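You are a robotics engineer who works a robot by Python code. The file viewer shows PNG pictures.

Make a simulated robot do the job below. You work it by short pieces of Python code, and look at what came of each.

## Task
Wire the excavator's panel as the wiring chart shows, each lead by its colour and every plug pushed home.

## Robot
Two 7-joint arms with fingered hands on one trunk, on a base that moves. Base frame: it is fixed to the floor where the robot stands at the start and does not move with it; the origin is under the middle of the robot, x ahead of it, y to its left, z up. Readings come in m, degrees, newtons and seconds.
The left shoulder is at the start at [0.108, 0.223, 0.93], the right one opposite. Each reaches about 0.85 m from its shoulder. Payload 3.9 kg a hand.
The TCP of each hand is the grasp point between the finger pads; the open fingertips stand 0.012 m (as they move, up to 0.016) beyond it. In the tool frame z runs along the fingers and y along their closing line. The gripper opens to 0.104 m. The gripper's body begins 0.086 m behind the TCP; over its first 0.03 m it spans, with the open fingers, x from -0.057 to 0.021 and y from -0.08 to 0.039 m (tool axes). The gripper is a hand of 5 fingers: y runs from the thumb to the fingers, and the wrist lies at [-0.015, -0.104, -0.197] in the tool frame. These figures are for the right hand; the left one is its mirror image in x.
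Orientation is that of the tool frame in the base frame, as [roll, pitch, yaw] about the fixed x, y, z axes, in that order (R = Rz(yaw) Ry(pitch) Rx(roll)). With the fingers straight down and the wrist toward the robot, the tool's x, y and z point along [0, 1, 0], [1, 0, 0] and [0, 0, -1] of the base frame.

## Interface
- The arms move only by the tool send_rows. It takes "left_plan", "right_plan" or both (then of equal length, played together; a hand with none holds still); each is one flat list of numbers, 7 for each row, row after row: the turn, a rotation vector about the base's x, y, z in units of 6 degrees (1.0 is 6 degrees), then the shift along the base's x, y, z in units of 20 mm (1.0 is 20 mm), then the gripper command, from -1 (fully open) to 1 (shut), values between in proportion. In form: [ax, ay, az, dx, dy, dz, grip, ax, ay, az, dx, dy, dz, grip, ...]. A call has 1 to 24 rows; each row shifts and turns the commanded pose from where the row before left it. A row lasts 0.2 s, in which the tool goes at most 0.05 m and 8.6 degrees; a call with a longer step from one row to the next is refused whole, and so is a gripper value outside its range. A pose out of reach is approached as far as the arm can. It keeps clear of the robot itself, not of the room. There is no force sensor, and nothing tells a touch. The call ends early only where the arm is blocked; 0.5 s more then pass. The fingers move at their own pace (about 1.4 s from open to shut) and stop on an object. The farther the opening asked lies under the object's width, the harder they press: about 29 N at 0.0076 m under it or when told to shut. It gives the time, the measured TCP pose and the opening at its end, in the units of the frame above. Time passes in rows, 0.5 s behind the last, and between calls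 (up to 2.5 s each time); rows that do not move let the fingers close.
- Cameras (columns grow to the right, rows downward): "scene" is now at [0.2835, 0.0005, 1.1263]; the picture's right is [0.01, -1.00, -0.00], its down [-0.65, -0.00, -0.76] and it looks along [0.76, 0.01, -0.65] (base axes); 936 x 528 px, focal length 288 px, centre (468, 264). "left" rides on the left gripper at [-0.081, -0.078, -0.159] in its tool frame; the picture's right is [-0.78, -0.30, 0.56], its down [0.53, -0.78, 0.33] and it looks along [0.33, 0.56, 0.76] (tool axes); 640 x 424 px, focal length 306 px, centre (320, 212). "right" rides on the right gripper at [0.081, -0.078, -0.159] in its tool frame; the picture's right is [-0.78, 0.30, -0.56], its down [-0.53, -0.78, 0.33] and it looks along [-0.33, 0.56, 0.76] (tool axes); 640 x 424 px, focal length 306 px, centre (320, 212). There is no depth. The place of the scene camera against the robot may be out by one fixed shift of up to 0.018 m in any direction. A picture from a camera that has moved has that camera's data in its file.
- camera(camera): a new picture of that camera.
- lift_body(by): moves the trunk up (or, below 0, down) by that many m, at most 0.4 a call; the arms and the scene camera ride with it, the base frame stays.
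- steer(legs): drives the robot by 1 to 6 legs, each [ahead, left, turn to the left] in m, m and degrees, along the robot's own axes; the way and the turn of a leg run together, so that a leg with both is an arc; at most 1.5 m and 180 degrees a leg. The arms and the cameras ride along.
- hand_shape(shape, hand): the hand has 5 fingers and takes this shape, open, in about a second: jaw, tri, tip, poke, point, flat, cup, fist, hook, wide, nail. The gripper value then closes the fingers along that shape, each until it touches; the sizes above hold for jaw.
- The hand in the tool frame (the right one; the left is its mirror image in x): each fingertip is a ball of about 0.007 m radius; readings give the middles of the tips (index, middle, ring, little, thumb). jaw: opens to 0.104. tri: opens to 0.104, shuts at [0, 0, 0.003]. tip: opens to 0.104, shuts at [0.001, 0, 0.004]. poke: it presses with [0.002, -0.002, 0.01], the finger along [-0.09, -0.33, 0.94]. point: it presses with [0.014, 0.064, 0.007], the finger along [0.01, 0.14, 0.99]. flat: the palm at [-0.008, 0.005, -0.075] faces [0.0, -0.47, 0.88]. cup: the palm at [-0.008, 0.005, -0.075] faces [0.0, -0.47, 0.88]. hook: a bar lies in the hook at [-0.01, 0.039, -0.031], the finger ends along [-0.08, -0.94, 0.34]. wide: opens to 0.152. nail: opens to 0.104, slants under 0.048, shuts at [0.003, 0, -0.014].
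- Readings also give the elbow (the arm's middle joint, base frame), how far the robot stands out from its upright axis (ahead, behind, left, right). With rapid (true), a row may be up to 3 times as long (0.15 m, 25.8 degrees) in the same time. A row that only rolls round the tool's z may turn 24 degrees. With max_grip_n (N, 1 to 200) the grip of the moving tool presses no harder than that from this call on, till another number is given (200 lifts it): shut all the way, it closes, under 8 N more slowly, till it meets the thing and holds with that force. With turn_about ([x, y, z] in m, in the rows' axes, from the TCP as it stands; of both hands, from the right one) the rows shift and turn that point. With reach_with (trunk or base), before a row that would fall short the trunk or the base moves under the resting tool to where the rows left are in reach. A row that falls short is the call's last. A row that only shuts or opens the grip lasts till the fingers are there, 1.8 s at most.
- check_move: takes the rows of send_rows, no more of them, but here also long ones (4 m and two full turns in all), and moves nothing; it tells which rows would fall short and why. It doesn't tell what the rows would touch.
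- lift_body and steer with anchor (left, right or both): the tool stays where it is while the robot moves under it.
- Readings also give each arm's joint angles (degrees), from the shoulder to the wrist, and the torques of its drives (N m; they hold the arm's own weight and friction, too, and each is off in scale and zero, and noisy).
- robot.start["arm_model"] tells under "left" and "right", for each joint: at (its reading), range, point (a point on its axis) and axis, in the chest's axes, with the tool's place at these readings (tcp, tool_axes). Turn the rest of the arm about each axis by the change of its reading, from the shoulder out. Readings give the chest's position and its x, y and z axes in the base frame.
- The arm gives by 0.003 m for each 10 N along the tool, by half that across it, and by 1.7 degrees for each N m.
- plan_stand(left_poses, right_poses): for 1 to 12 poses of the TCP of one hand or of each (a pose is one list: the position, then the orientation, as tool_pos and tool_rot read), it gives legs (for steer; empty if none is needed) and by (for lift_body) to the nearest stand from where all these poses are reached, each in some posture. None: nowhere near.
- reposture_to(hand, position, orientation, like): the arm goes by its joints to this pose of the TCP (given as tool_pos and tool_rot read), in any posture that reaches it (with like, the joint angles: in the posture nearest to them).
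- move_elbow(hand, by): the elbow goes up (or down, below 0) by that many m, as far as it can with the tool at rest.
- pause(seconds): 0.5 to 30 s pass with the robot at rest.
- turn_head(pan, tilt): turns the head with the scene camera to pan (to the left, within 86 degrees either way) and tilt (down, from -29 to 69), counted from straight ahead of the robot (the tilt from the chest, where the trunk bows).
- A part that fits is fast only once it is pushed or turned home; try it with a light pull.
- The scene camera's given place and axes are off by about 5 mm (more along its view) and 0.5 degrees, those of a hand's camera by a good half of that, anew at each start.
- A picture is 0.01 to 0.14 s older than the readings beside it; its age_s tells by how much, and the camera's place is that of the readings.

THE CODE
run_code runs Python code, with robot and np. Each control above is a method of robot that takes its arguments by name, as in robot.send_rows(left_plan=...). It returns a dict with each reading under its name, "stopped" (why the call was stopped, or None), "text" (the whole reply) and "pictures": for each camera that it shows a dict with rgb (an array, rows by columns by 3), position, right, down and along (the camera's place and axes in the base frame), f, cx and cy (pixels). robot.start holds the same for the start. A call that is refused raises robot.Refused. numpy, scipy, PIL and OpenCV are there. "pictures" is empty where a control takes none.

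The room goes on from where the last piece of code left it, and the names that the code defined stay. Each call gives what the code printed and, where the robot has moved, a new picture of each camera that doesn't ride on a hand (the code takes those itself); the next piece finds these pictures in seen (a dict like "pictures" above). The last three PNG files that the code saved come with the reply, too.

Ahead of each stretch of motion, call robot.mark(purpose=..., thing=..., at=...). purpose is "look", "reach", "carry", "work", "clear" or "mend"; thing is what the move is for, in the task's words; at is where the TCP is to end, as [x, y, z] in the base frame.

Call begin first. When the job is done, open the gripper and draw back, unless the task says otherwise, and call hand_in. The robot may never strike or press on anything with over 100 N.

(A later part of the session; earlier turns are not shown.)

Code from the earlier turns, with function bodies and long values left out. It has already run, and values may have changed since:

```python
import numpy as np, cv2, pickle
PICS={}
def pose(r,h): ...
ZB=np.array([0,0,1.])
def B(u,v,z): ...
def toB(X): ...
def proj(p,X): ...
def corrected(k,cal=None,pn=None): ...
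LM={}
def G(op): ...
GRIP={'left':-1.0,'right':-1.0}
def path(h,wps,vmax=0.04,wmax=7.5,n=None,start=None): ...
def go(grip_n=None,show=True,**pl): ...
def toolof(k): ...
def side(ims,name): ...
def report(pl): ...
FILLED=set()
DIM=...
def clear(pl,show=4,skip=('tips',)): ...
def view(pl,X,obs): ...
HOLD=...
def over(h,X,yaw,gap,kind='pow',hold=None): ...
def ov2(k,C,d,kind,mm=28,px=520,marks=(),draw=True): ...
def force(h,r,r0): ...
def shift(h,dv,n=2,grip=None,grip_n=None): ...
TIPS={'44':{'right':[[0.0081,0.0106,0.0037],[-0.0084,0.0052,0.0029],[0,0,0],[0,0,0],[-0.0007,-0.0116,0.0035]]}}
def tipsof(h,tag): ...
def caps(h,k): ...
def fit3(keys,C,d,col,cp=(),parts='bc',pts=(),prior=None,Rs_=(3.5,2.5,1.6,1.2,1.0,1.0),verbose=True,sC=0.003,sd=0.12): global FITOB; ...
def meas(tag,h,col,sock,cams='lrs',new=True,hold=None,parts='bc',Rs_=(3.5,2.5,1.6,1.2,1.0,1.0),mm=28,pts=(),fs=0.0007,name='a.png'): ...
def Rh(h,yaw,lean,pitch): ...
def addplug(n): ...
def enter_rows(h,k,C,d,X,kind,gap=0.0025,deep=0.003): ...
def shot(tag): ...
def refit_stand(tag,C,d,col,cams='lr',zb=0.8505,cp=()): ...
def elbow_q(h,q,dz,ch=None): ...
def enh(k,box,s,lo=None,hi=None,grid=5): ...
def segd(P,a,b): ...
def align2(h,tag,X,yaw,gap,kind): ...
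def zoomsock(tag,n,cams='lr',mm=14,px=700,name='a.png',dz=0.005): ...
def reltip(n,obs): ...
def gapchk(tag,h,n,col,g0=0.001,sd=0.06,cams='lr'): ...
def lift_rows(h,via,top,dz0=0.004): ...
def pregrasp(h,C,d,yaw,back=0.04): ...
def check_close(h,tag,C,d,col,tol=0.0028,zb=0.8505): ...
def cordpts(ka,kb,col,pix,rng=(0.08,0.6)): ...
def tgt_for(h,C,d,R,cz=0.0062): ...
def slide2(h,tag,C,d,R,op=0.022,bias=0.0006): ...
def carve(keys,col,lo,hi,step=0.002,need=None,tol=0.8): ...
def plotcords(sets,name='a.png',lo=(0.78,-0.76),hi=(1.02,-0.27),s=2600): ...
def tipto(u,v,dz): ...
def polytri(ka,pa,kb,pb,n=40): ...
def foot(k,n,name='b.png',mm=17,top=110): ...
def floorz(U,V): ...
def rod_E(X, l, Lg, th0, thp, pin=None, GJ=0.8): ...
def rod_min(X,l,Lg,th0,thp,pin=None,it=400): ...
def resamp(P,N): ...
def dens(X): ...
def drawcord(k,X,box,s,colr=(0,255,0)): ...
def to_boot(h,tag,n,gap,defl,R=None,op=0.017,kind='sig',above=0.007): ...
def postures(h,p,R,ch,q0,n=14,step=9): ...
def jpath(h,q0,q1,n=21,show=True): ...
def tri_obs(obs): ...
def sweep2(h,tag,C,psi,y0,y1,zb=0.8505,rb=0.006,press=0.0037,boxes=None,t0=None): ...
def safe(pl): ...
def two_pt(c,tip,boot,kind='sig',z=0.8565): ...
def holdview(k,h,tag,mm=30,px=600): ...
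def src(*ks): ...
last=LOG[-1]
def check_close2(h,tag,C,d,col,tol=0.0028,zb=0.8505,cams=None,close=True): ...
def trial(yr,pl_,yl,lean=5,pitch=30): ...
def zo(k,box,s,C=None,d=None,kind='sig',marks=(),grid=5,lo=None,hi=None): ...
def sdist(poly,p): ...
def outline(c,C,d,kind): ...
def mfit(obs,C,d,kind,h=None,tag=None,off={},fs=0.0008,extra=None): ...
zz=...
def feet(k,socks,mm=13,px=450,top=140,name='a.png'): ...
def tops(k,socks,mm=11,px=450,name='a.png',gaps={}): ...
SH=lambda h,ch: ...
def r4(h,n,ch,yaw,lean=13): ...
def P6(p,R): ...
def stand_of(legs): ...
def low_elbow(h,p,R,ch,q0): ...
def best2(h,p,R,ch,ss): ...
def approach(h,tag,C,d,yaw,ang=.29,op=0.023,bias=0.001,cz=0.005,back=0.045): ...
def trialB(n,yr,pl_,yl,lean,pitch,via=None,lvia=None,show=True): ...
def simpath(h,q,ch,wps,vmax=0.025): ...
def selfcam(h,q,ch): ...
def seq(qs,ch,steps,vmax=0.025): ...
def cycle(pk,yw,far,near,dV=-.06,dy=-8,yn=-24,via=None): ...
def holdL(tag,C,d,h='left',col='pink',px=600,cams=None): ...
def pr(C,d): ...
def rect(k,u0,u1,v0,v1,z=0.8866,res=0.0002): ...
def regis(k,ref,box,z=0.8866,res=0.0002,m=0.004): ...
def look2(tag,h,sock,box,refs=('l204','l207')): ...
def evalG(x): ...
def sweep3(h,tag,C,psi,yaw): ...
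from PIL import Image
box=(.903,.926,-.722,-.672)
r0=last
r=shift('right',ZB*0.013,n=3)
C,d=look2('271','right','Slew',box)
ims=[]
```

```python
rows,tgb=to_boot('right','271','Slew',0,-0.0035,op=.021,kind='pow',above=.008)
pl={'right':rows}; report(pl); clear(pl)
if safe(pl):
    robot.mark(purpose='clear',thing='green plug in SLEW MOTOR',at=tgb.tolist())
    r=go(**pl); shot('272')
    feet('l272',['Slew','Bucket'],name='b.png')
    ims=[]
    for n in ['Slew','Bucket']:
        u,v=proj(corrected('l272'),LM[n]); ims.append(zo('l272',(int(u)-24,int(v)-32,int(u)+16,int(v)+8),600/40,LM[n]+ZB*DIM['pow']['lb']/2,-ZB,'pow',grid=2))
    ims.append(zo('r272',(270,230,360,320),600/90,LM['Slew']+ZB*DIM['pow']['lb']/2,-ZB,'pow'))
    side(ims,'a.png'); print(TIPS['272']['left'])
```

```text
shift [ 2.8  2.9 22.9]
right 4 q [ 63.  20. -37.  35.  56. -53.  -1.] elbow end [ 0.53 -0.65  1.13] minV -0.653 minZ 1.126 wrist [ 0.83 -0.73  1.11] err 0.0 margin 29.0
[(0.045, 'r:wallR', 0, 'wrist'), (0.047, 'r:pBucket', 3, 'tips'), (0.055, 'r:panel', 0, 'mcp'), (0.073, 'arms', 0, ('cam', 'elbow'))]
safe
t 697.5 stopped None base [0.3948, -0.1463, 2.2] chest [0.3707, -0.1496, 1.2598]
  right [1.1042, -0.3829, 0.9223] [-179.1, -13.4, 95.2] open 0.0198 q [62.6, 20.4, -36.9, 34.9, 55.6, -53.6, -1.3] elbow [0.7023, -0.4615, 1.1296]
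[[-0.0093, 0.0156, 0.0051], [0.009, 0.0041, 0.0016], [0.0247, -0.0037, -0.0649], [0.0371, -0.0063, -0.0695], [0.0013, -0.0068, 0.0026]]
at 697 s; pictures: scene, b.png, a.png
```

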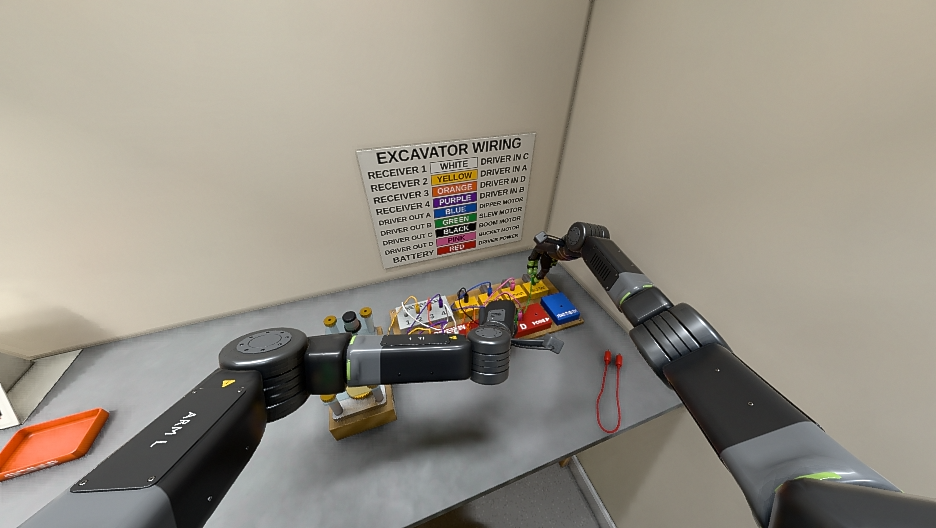

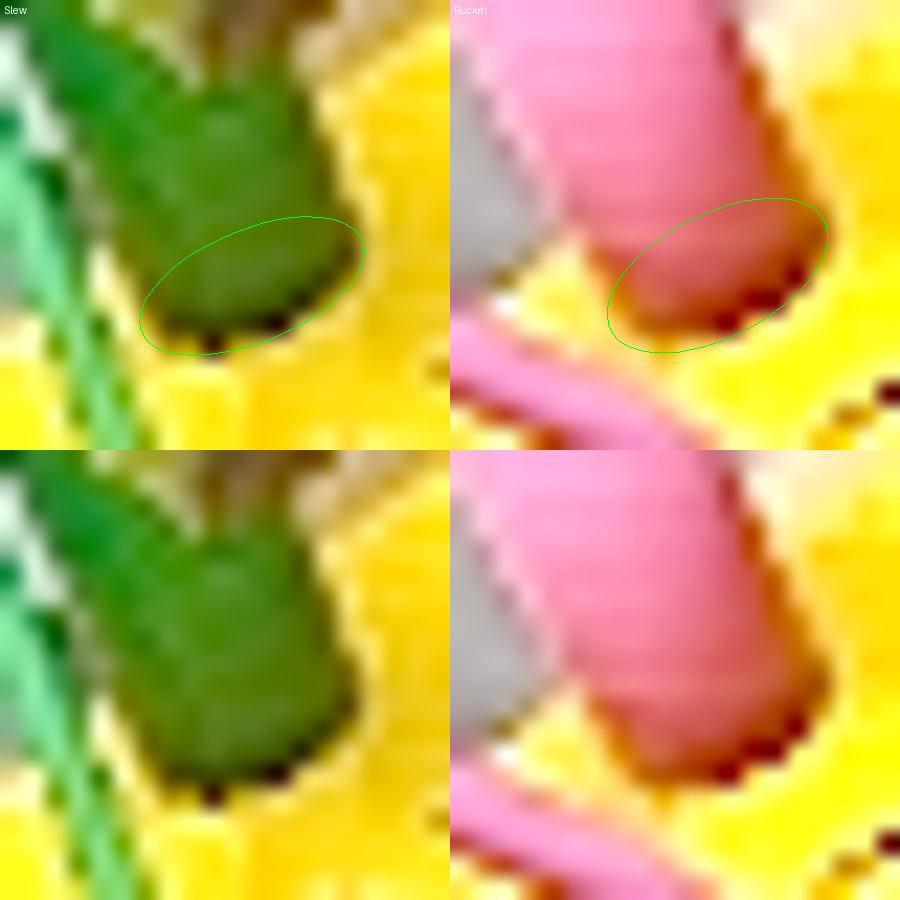

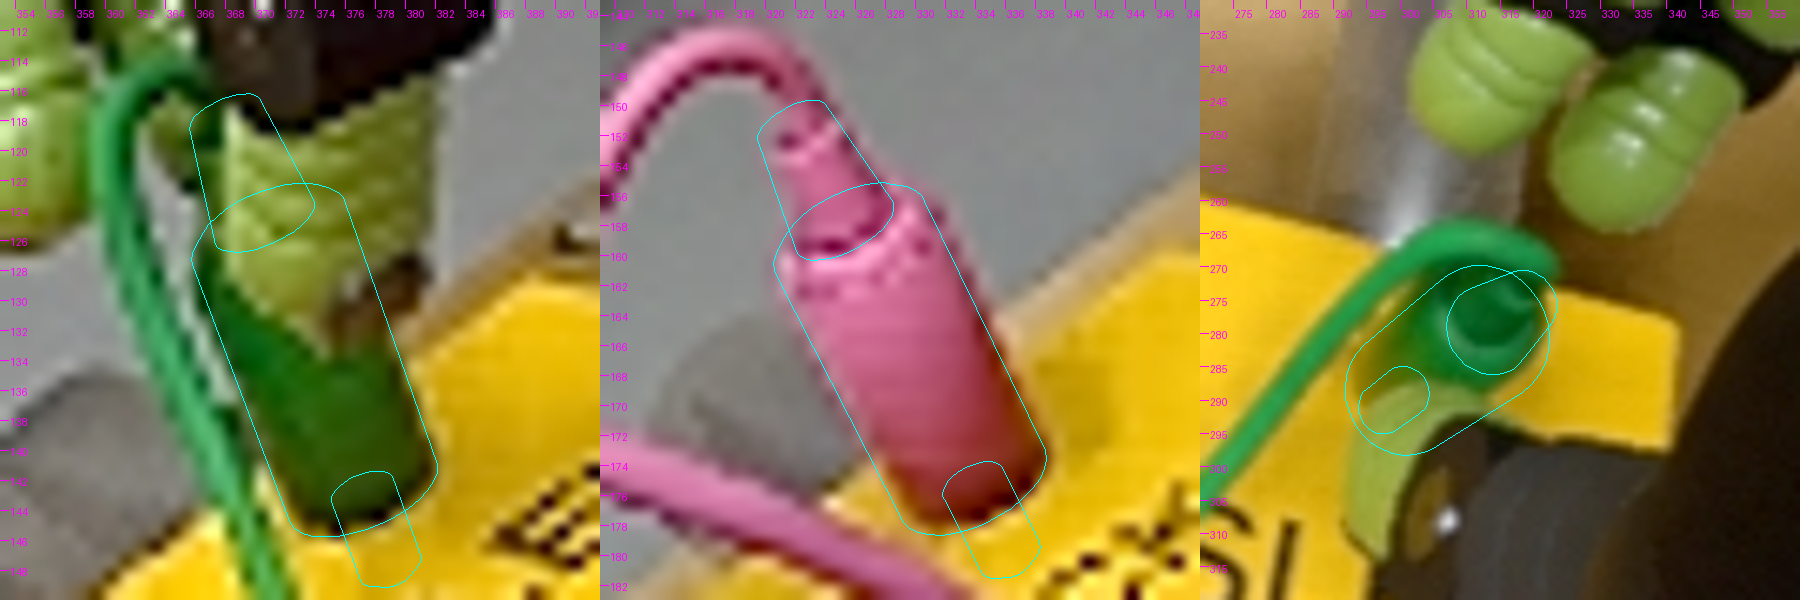

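```python
addplug('Slew')
t,R=toolof('l272'); TW=t+tipsof('left','272')[[0,1,4]]@R.T
Cl,dl=fit3(['l272'],t+R@np.array([-.0025,.0037,.008]),R@np.array([.35,-.07,.934]),'green',caps('left','272'),parts='bc',sd=0.3,prior=lambda C,d:(np.linalg.norm(np.cross(TW-C,d),axis=1)-0.0124)/np.array([.001,.003,.001]))
print((R.T@(Cl-t)*1000).round(1),(R.T@dl).round(2))
side([ov2('l272',Cl,dl,'pow',mm=36,px=600),ov2('l272',Cl,dl,'pow',mm=36,px=600,draw=False)],'a.png')
Image.fromarray(np.hstack([PICS['l272']['rgb'],PICS['r272']['rgb']])).save('b.png')
HOLD['left']=(R.T@(Cl-t),R.T@dl)
p0,R0=pose(last,'right')
def planG(yaw,obs=(.755,-.676,.914),oR=(-14,-2,33)):
    pL,RL=over('left',LM['OB'],yaw,.011,'pow')
    rr=path('right',[(p0+B(0,0,.035),R0,G(.024),0.02),(p0+B(-.012,-.004,.085),R0,G(.024),0.03),(B(.84,-.70,1.01),Rh('right',-13,5,15),G(.024)),(B(.77,-.685,.96),Rh('right',-14,0,28),G(.024)),(B(*obs),Rh('right',*oR),G(.024),0.025)],vmax=0.035)
    ll=path('left',[(pL+B(-.035,-.002,.012),RL,1,0.014),(pL+B(-.014,-.002,.002),RL,1,0.009),(pL,RL,1,0.007)])
    n=max(len(rr),len(ll)+6)
    pad=lambda x,i,g0:np.vstack([np.tile([0,0,0,0,0,0,g0],(i,1)),x,np.tile([0,0,0,0,0,0,x[-1,6]],(n-i-len(x),1))])
    pl=dict(right=pad(rr,0,GRIP['right']),left=pad(ll,n-len(ll),1)); report(pl); clear(pl,6); view(pl,LM['OB']+ZB*0.008,'right'); print(toB(pL).round(4),toB(RL[:,2]).round(2)); print()
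    return pl,pL,RL
for yaw in (-18,-26,-34): pl,pL,RL=planG(yaw)
```

```text
fit n [15] rms 0.62 C [ 0.7753 -0.5367  0.9382] d [ 0.296 -0.001 -0.955] sd mm [0.98 0.15 0.99] deg [1.1 0.9]
[-2.5  3.6  8.2] [ 0.36 -0.07  0.93]
right 14 q [  4.  43. -22. 110.  -8. -38.  52.] elbow end [ 0.26 -0.7   1.02] minV -0.747 minZ 1.017 wrist [ 0.56 -0.64  1.02] err 0.0 margin 32.0
left 14 q [ 68.   8. -89.  77.  32. -54.  89.] elbow end [ 0.7  -0.11  1.14] minV -0.113 minZ 1.125 wrist [ 0.75 -0.4   1.1 ] err 0.0 margin 29.0
[(-0.015, 'r:pSlew', 0, 'tips'), (0.001, 'l:pOA', 13, 'tips'), (0.011, 'l:pOC', 11, 'tips'), (0.015, 'l:pID', 12, 'little'), (0.021, 'arms', 7, ('cam', 'cam')), (0.03, 'r:wallR', 7, 'elbow')]
right cam sees at [ 66. 107.] dist 0.232 elev 28.0 az 9 [(0.037, 'l:thumb'), (0.048, 'l:fing'), (0.049, 'r:wrist')]
head [(0.001, 'l:thumb'), (0.008, 'l:wrist'), (0.01, 'l:thenar')]
[ 0.8324 -0.5194  0.9263] [-0.05 -0.36 -0.93]

right 15 q [  4.  43. -22. 110.  -8. -38.  52.] elbow end [ 0.26 -0.7   1.02] minV -0.747 minZ 1.017 wrist [ 0.56 -0.64  1.02] err 0.0 margin 32.0
left 15 q [ 71.   9. -91.  75.  40. -46.  80.] elbow end [ 0.71 -0.1   1.15] minV -0.113 minZ 1.125 wrist [ 0.76 -0.39  1.1 ] err 0.0 margin 29.0
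[(-0.015, 'r:pSlew', 0, 'tips'), (0.001, 'l:pOA', 14, 'tips'), (0.012, 'l:pOC', 12, 'tips'), (0.019, 'l:pID', 12, 'little'), (0.03, 'arms', 7, ('cam', 'cam')), (0.03, 'r:wallR', 7, 'elbow')]
right cam sees at [ 66. 107.] dist 0.232 elev 28.0 az 9 [(0.04, 'l:thumb'), (0.048, 'l:fing'), (0.049, 'r:wrist')]
head [(0.005, 'l:thumb'), (0.016, 'l:thenar'), (0.028, 'l:cam')]
[ 0.8333 -0.5191  0.9263] [-0.1  -0.35 -0.93]

right 15 q [  4.  43. -22. 110.  -8. -38.  52.] elbow end [ 0.26 -0.7   1.02] minV -0.747 minZ 1.017 wrist [ 0.56 -0.64  1.02] err 0.0 margin 32.0
left 15 q [ 74.  10. -95.  72.  50. -37.  68.] elbow end [ 0.71 -0.1   1.17] minV -0.113 minZ 1.125 wrist [ 0.78 -0.38  1.1 ] err 0.0 margin 29.0
[(-0.015, 'r:pSlew', 0, 'tips'), (0.001, 'l:pOA', 14, 'tips'), (0.012, 'l:pOC', 12, 'tips'), (0.023, 'l:pID', 11, 'little'), (0.03, 'r:wallR', 7, 'elbow'), (0.037, 'arms', 7, ('cam', 'cam'))]
right cam sees at [ 66. 107.] dist 0.232 elev 28.0 az 9 [(0.043, 'l:thumb'), (0.048, 'l:fing'), (0.049, 'r:wrist')]
head [(0.009, 'l:thumb'), (0.021, 'l:thenar'), (0.025, 'l:cam')]
[ 0.8342 -0.519   0.9263] [-0.15 -0.34 -0.93]
at 697 s; pictures: a.png, b.png
```

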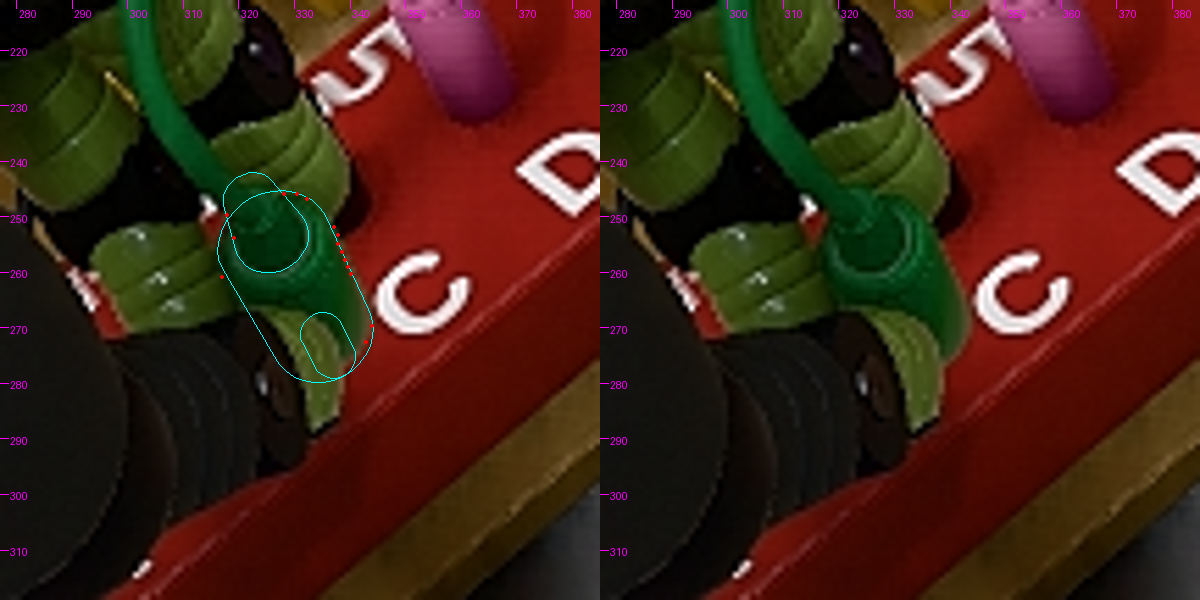

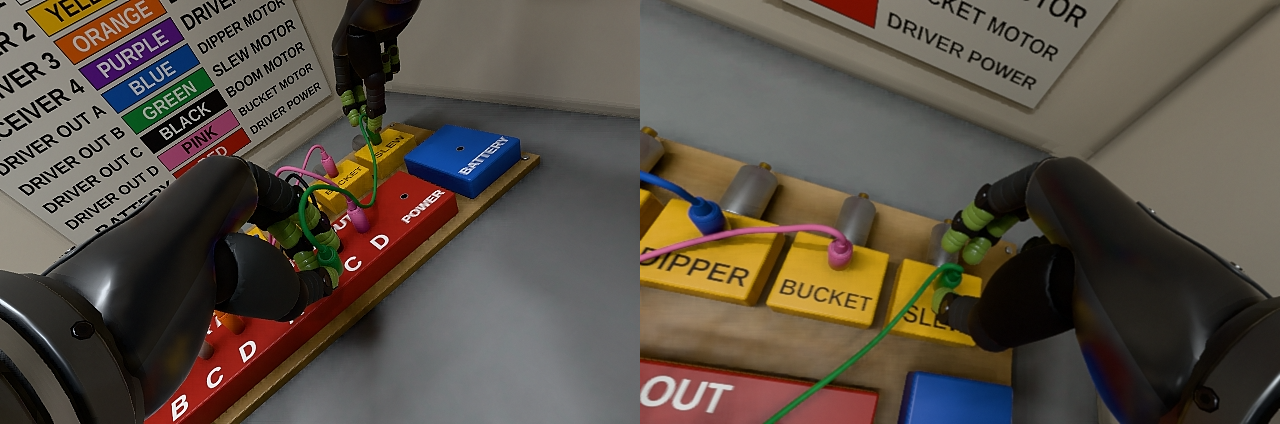

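```python
pl,pL,RL=planG(-26)
if safe(pl):
    robot.mark(purpose='carry',thing='green plug to DRIVER OUT B',at=pL.tolist())
    r=go(grip_n=9,**pl)
    C,d,hd=meas('273','left','green','OB',cams='lrs',name=None); print(TIPS['273']['left'])
    zz('273',C,d,'pow',[LM['OB']],cams='lrs',mm=30)
    Image.fromarray(np.hstack([PICS['l273']['rgb'],PICS['r273']['rgb']])).save('b.png')
```

```text
right 15 q [  4.  43. -22. 110.  -8. -38.  52.] elbow end [ 0.26 -0.7   1.02] minV -0.747 minZ 1.017 wrist [ 0.56 -0.64  1.02] err 0.0 margin 32.0
left 15 q [ 71.   9. -91.  75.  40. -46.  80.] elbow end [ 0.71 -0.1   1.15] minV -0.113 minZ 1.125 wrist [ 0.76 -0.39  1.1 ] err 0.0 margin 29.0
[(-0.015, 'r:pSlew', 0, 'tips'), (0.001, 'l:pOA', 14, 'tips'), (0.012, 'l:pOC', 12, 'tips'), (0.019, 'l:pID', 12, 'little'), (0.03, 'arms', 7, ('cam', 'cam')), (0.03, 'r:wallR', 7, 'elbow')]
right cam sees at [ 66. 107.] dist 0.232 elev 28.0 az 9 [(0.04, 'l:thumb'), (0.048, 'l:fing'), (0.049, 'r:wrist')]
head [(0.005, 'l:thumb'), (0.016, 'l:thenar'), (0.028, 'l:cam')]
[ 0.8333 -0.5191  0.9263] [-0.1  -0.35 -0.93]

safe
t 700.9 stopped None base [0.3949, -0.1463, 2.2] chest [0.3688, -0.1499, 1.2612]
  right [0.9224, -0.4206, 0.9152] [146.7, 1.7, 92.3] open 0.0218 q [5.5, 44.8, -24.4, 109.7, -10.0, -37.9, 55.7] elbow [0.4657, -0.5924, 1.0254]
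  left [0.951, -0.2466, 0.9253] [175.8, 21.0, 79.9] open 0.0031 q [70.7, 8.8, -91.4, 74.6, 39.6, -45.3, 79.1] elbow [0.7077, 0.1201, 1.1528]
l273 3 marks rms 0.17 pn [-0.2  0.1  0.2] [ 0.03  0.02 -0.03]
r273 2 marks rms 0.1 pn [-1.6  0.2 -0.1] [0.03 0.05 0.  ]
s273 4 marks rms 0.16 pn [ 0.1 -0.1  0.2] [-0.01 -0.01 -0.01]
predicted tip-socket mm [ 0.7 -0.4 11.9] d [ 0.003  0.002 -1.   ]
fit n [10, 24, 13] rms 0.94 C [ 0.8352 -0.527   0.9195] d [ 0.078 -0.014 -0.997] sd mm [0.18 0.08 0.12] deg [0.4 0.5]
in tool [-0.0028  0.004   0.0096] [0.379 0.007 0.925] finger dist [12.4 14.  12.5]
tip-socket mm [ 2.4 -1.7 10.7] centre-socket [ 0.7 -1.4 32.9]
[[-0.0093, 0.0156, 0.0051], [0.009, 0.0041, 0.0016], [0.0247, -0.0037, -0.0649], [0.0371, -0.0063, -0.0695], [0.0013, -0.0068, 0.0026]]
at 701 s; pictures: scene, a.png, b.png
```

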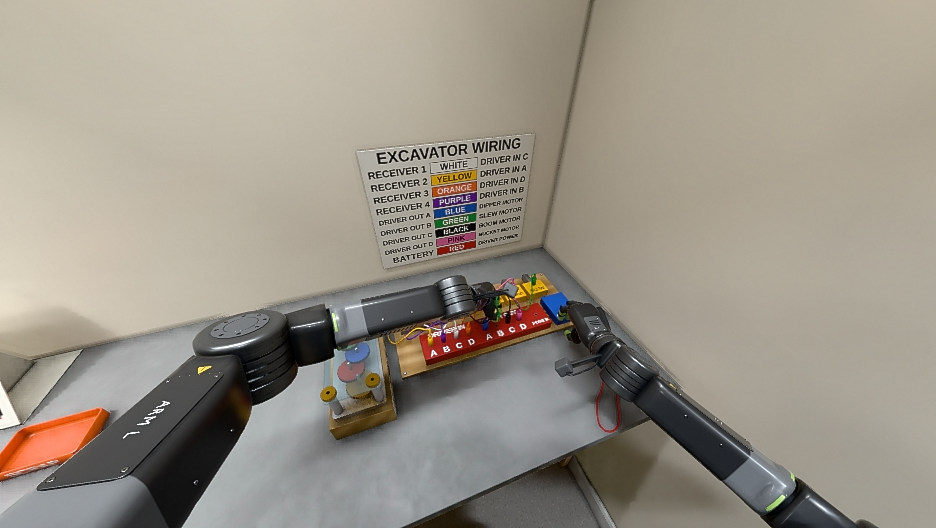

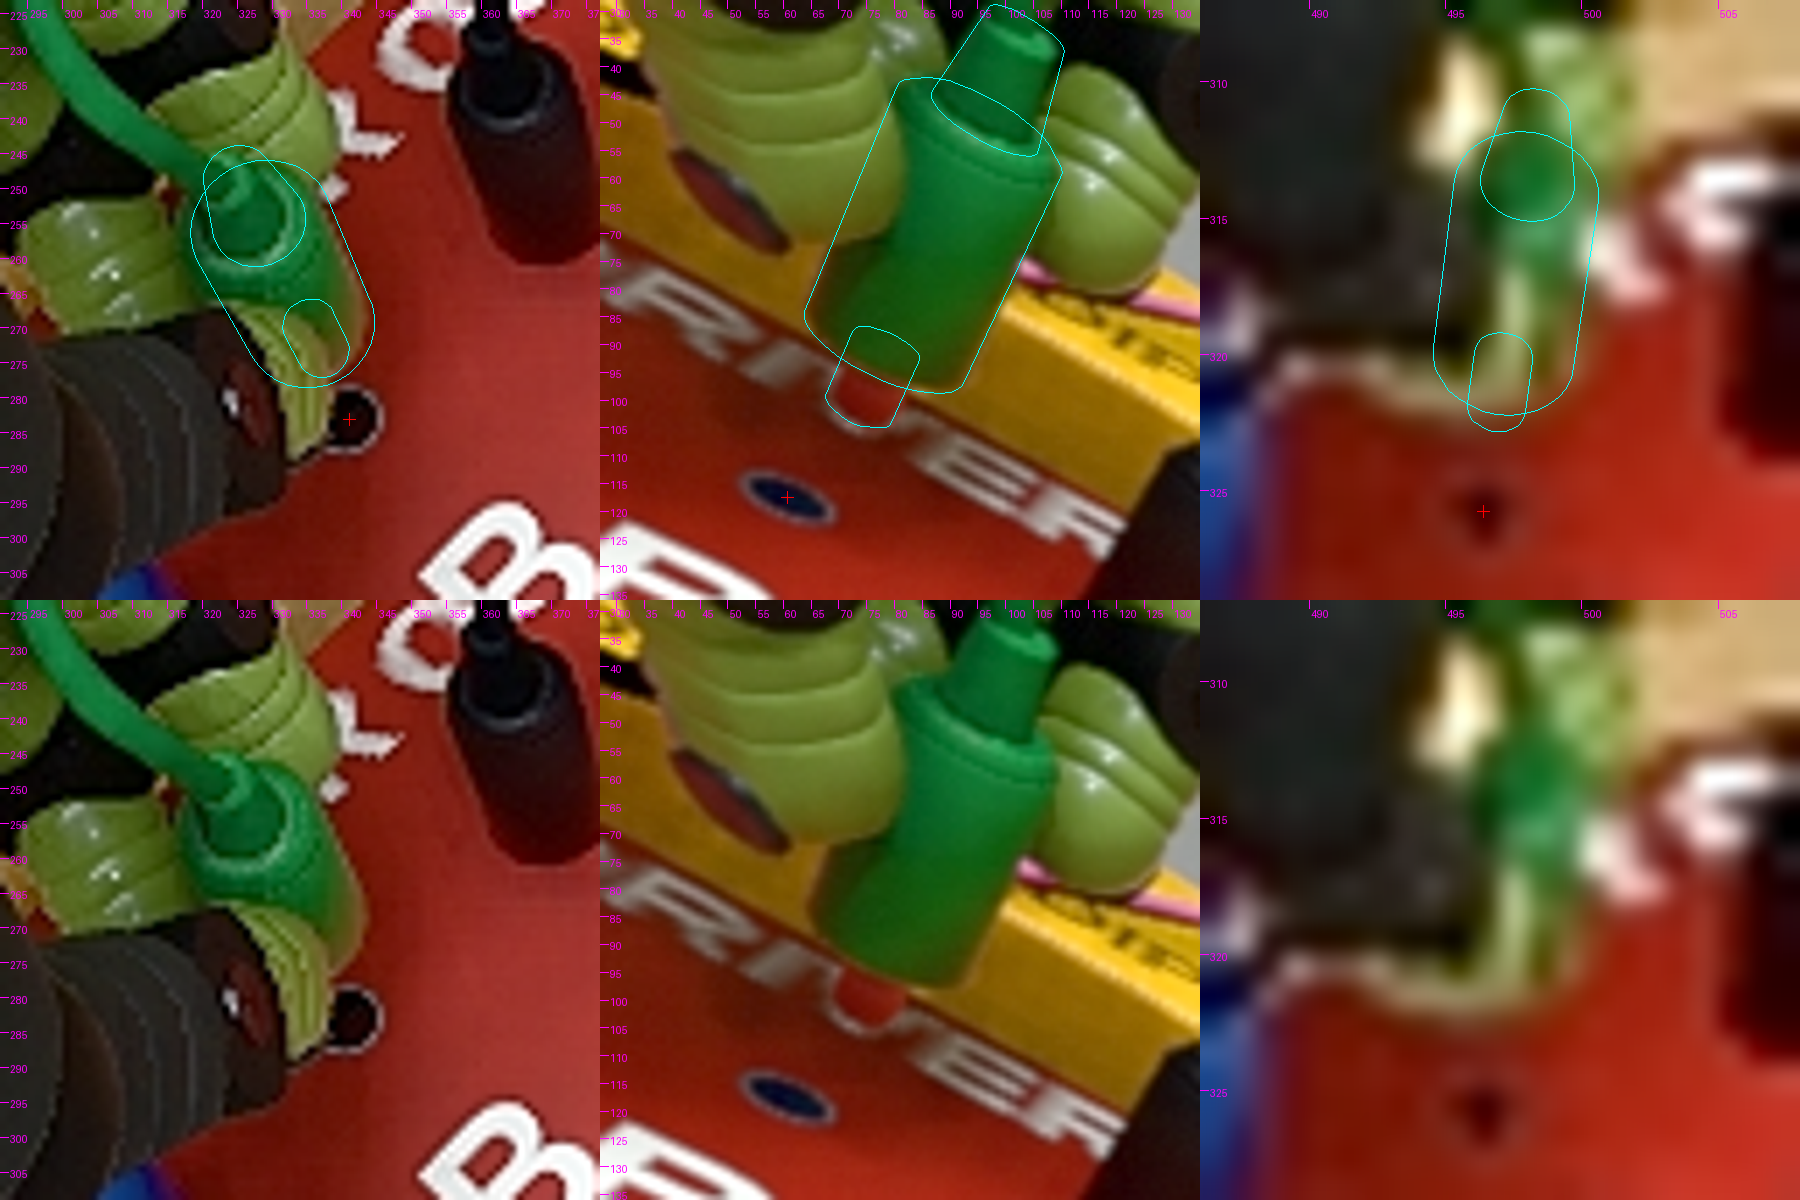

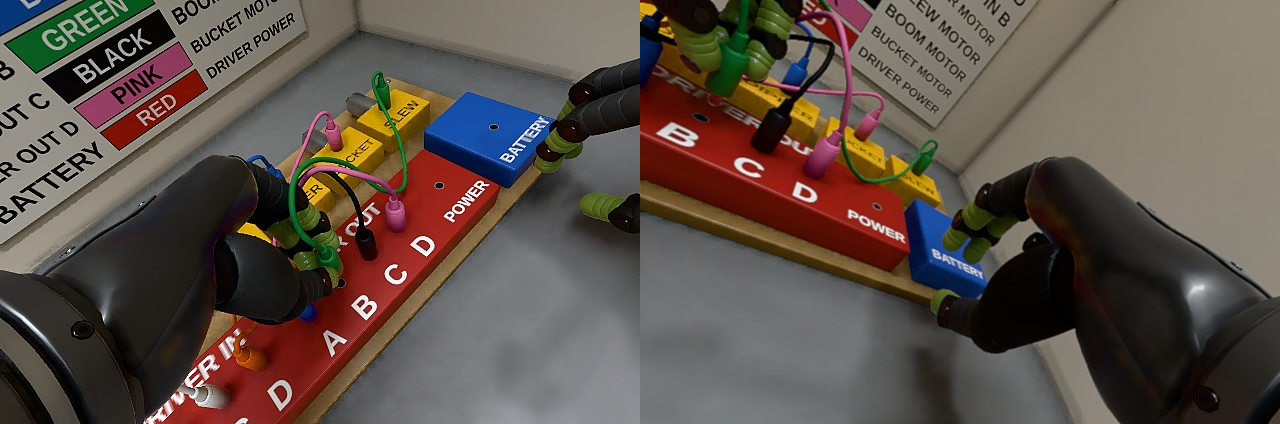

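```python
HOLD['left']=hd
rows,pn=enter_rows('left','273',C,d,LM['OB'],'pow',gap=.0025,deep=.003)
pl={'left':rows}; report(pl); clear(pl)
if safe(pl):
    r0=last; robot.mark(purpose='carry',thing='green plug into DRIVER OUT B',at=(pn-ZB*.0055).tolist())
    r=go(**pl); print(force('left',r,r0))
    C,d,hd=meas('274','left','green','OB',cams='lr',name=None); print(TIPS['274']['left'])
    zz('274',C,d,'pow',[LM['OB']],cams='lrs',mm=26)
```

```text
turn 4.5 shift mm [-0.1  1.3 -8. ]
left 5 q [ 70.   8. -92.  70.  47. -44.  74.] elbow end [ 0.71 -0.1   1.15] minV -0.105 minZ 1.152 wrist [ 0.78 -0.39  1.09] err 0.0 margin 31.0
[(-0.0, 'l:pOA', 4, 'tips'), (0.012, 'l:pID', 4, 'little'), (0.013, 'l:pOC', 0, 'tips'), (0.037, 'l:pIC', 4, 'little')]
safe
t 702.3 stopped None base [0.3949, -0.1463, 2.2] chest [0.3694, -0.1493, 1.262]
  left [0.95, -0.2466, 0.9141] [-179.6, 22.4, 81.2] open 0.0031 q [71.1, 8.0, -92.4, 70.5, 47.9, -43.1, 74.3] elbow [0.7087, 0.1162, 1.1543]
(array([-0.8,  1.3,  4.3]), array([-1.96,  0.2 , -1.27, -0.6 ,  0.17, -0.24, -0.08]))
l274 2 marks rms 0.08 pn [0.6 0.1 0.6] [-0.03 -0.06  0.02]
r274 1 marks rms 0.05 pn [-0.4  0.1 -0.7] [0.01 0.06 0.  ]
s274 3 marks rms 0.09 pn [ 0.2 -0.1 -0.1] [ 0.   -0.01 -0.01]
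predicted tip-socket mm [-0.1 -0.9 -2.4] d [ 0.002 -0.006 -1.   ]
fit n [13, 10] rms 0.9 C [ 0.834  -0.5259  0.9081] d [ 0.017 -0.004 -1.   ] sd mm [0.18 0.07 0.16] deg [0.6 0.5]
in tool [-0.0032  0.0033  0.008 ] [0.386 0.019 0.922] finger dist [13.2 14.1 11.8]
tip-socket mm [-0.2 -0.3 -0.7] centre-socket [-0.6 -0.3 21.5]
[[-0.0093, 0.0156, 0.0051], [0.009, 0.0036, 0.0007], [0.0247, -0.0037, -0.0649], [0.0371, -0.0063, -0.0695], [0.0013, -0.0068, 0.0026]]
at 702 s; pictures: scene, a.png
```

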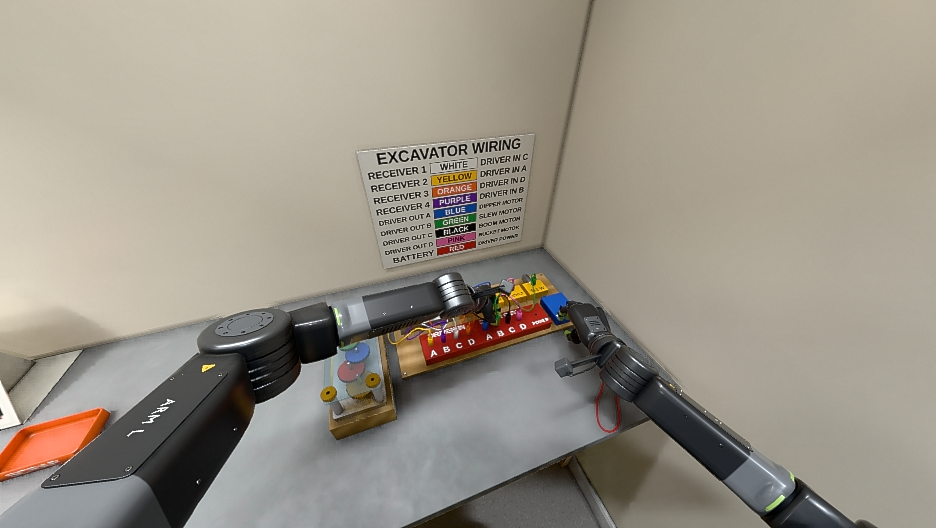

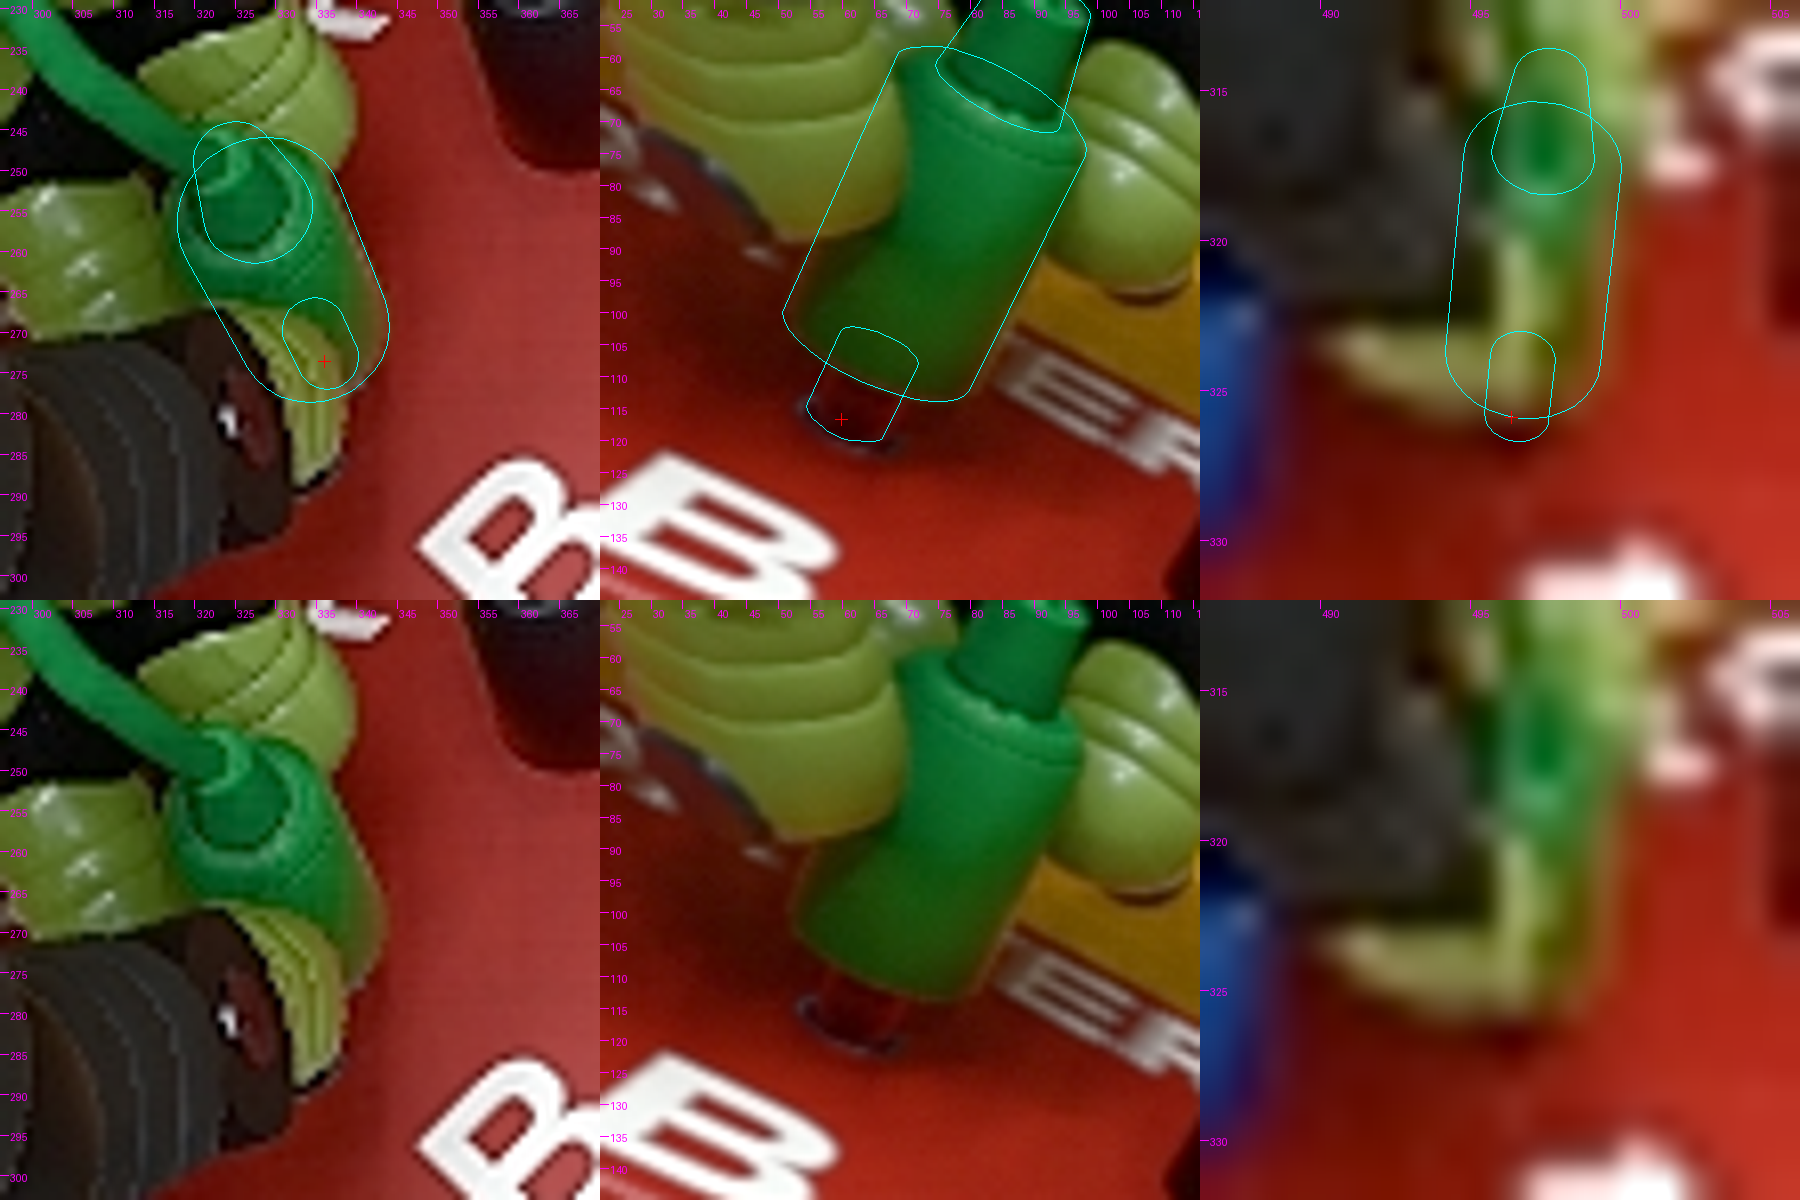

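```python
FILLED.add('OB')
robot.mark(purpose='work',thing='push green plug home in DRIVER OUT B',at=(pose(last,'left')[0]-ZB*0.011).tolist())
r=shift('left',B(0,0,-0.019),n=6,grip_n=12)
print(force('left',r,r0)[0])
shot('275')
Cs=LM['OB']+ZB*DIM['pow']['lb']/2
zz('275',Cs,-ZB,'pow',[LM['OB']],cams='lrs',mm=26)
feet('r275',['OB','OC','OD'],name='b.png')
```

```text
t 703.7 stopped None base [0.3949, -0.1463, 2.2] chest [0.3672, -0.1488, 1.2609]
 moved mm [  3.4   1.8 -14.8] asked [  0.   0. -19.] F (array([0.2, 1.6, 6.4]), array([-3.46, -0.14, -2.09, -0.34,  0.21, -0.44, -0.03])) open 0.0022 [[-0.0091, 0.0111, 0.0031], [0.0087, 0.003, 0.001], [0.0018, -0.0048, 0.0024]]
[-0.6  3.  10.7]
at 704 s; pictures: scene, a.png, b.png
```

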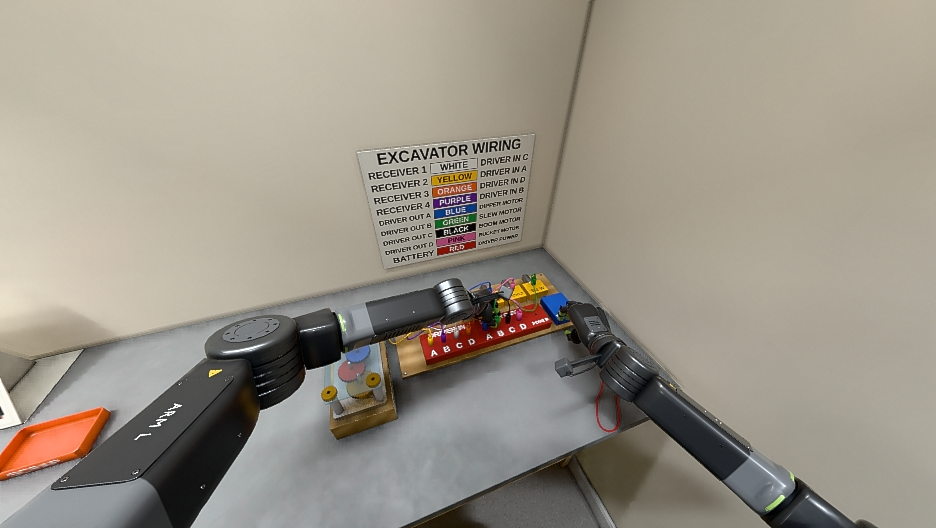

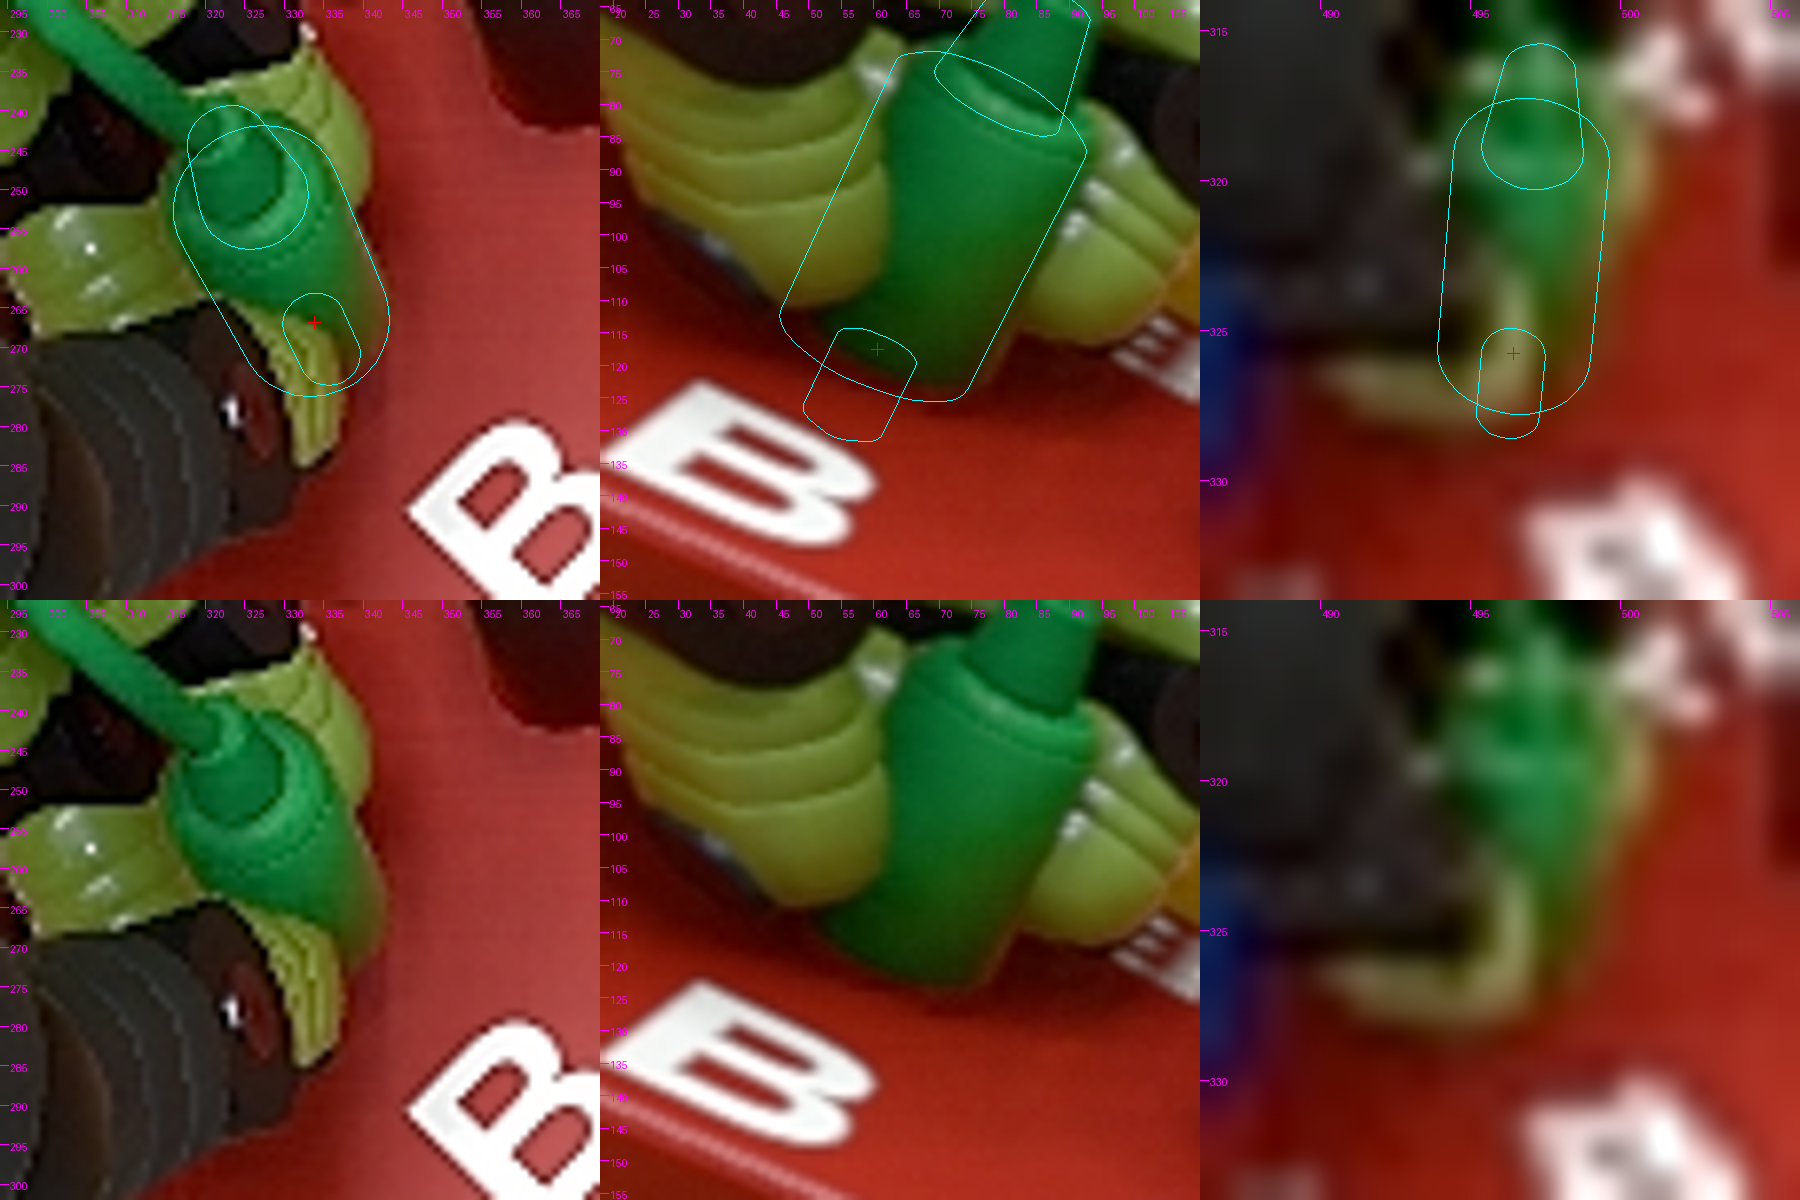

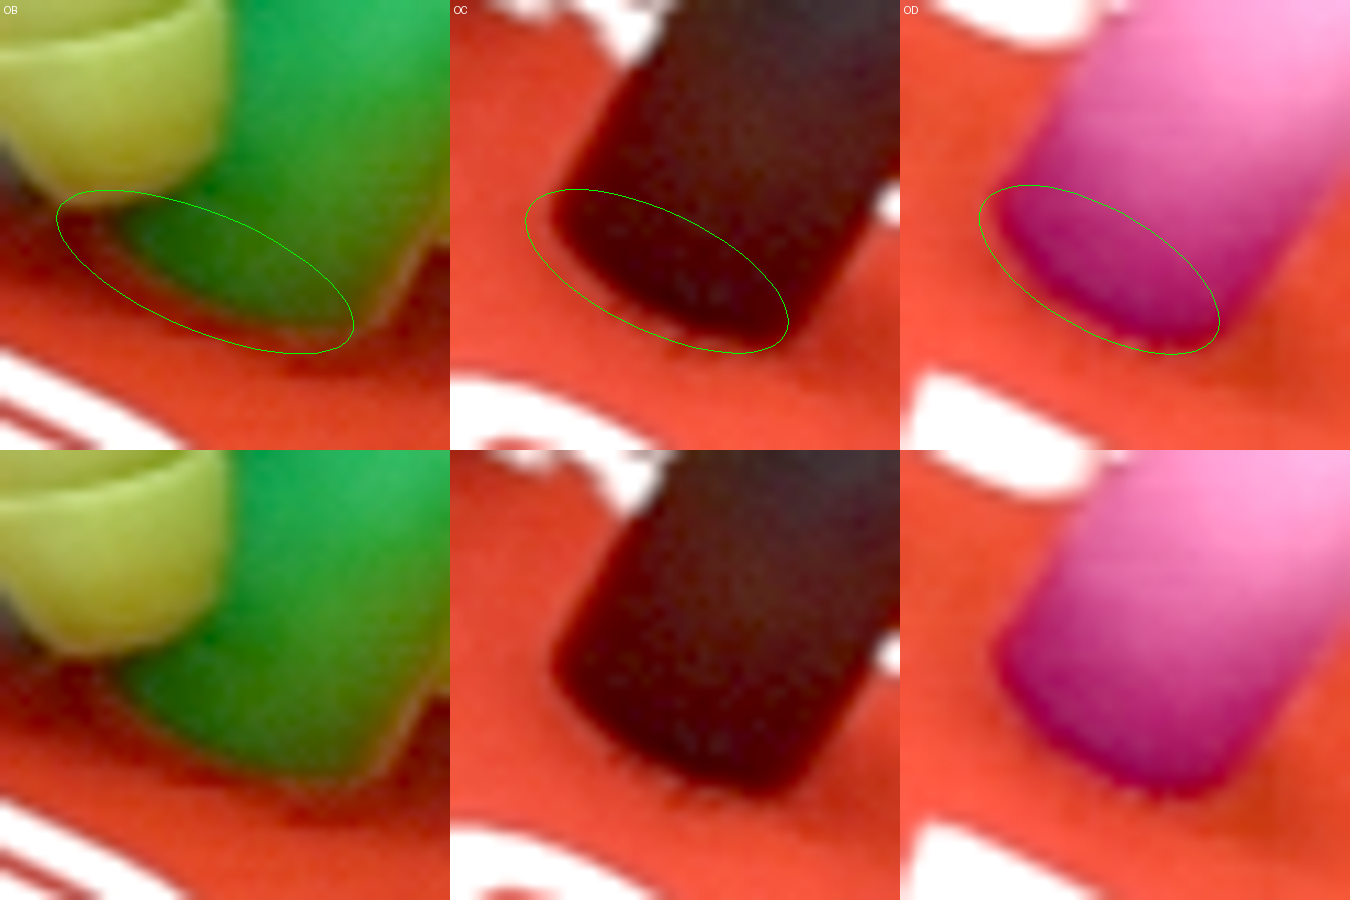

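```python
rows,tgb=to_boot('left','275','OB',0.001,0.005,op=.021,kind='pow',above=.008)
pl={'left':rows}; report(pl); clear(pl)
if safe(pl):
    robot.mark(purpose='work',thing='push green plug home in DRIVER OUT B',at=tgb.tolist())
    r=go(**pl); shot('276')
    t,R=toolof('l276'); print('boot in tool',(R.T@(LM['OB']+ZB*(.0265+.008)-t)*1000).round(1),TIPS['276']['left'])
    zz('276',Cs,-ZB,'pow',[LM['OB']],cams='lrs',mm=32,X=Cs+ZB*0.005)
    feet('r276',['OA','OB','OC','OD'],name='b.png')
```

```text
shift [-0.1 -5.7 25. ]
left 5 q [ 72.   7. -91.  70.  49. -44.  74.] elbow end [ 0.71 -0.11  1.16] minV -0.107 minZ 1.148 wrist [ 0.78 -0.4   1.11] err 0.0 margin 30.0
[(-0.005, 'l:pOA', 0, 'thumb'), (0.008, 'l:pID', 0, 'little'), (0.009, 'l:pOC', 4, 'tips'), (0.034, 'l:pIC', 0, 'little')]
safe
t 705.2 stopped None base [0.3949, -0.1463, 2.2] chest [0.3687, -0.1496, 1.2596]
  left [0.9512, -0.25, 0.9239] [-179.5, 22.3, 81.1] open 0.0229 q [71.4, 7.4, -91.0, 70.5, 48.3, -44.6, 73.6] elbow [0.706, 0.1088, 1.1564]
boot in tool [0.2 1.6 3.3] [[-0.0084, 0.0179, 0.0049], [0.0093, 0.0198, 0.0046], [0.0249, -0.0071, -0.0548], [0.0358, -0.008, -0.0618], [0.0003, -0.0185, 0.0036]]
at 705 s; pictures: scene, a.png, b.png
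```

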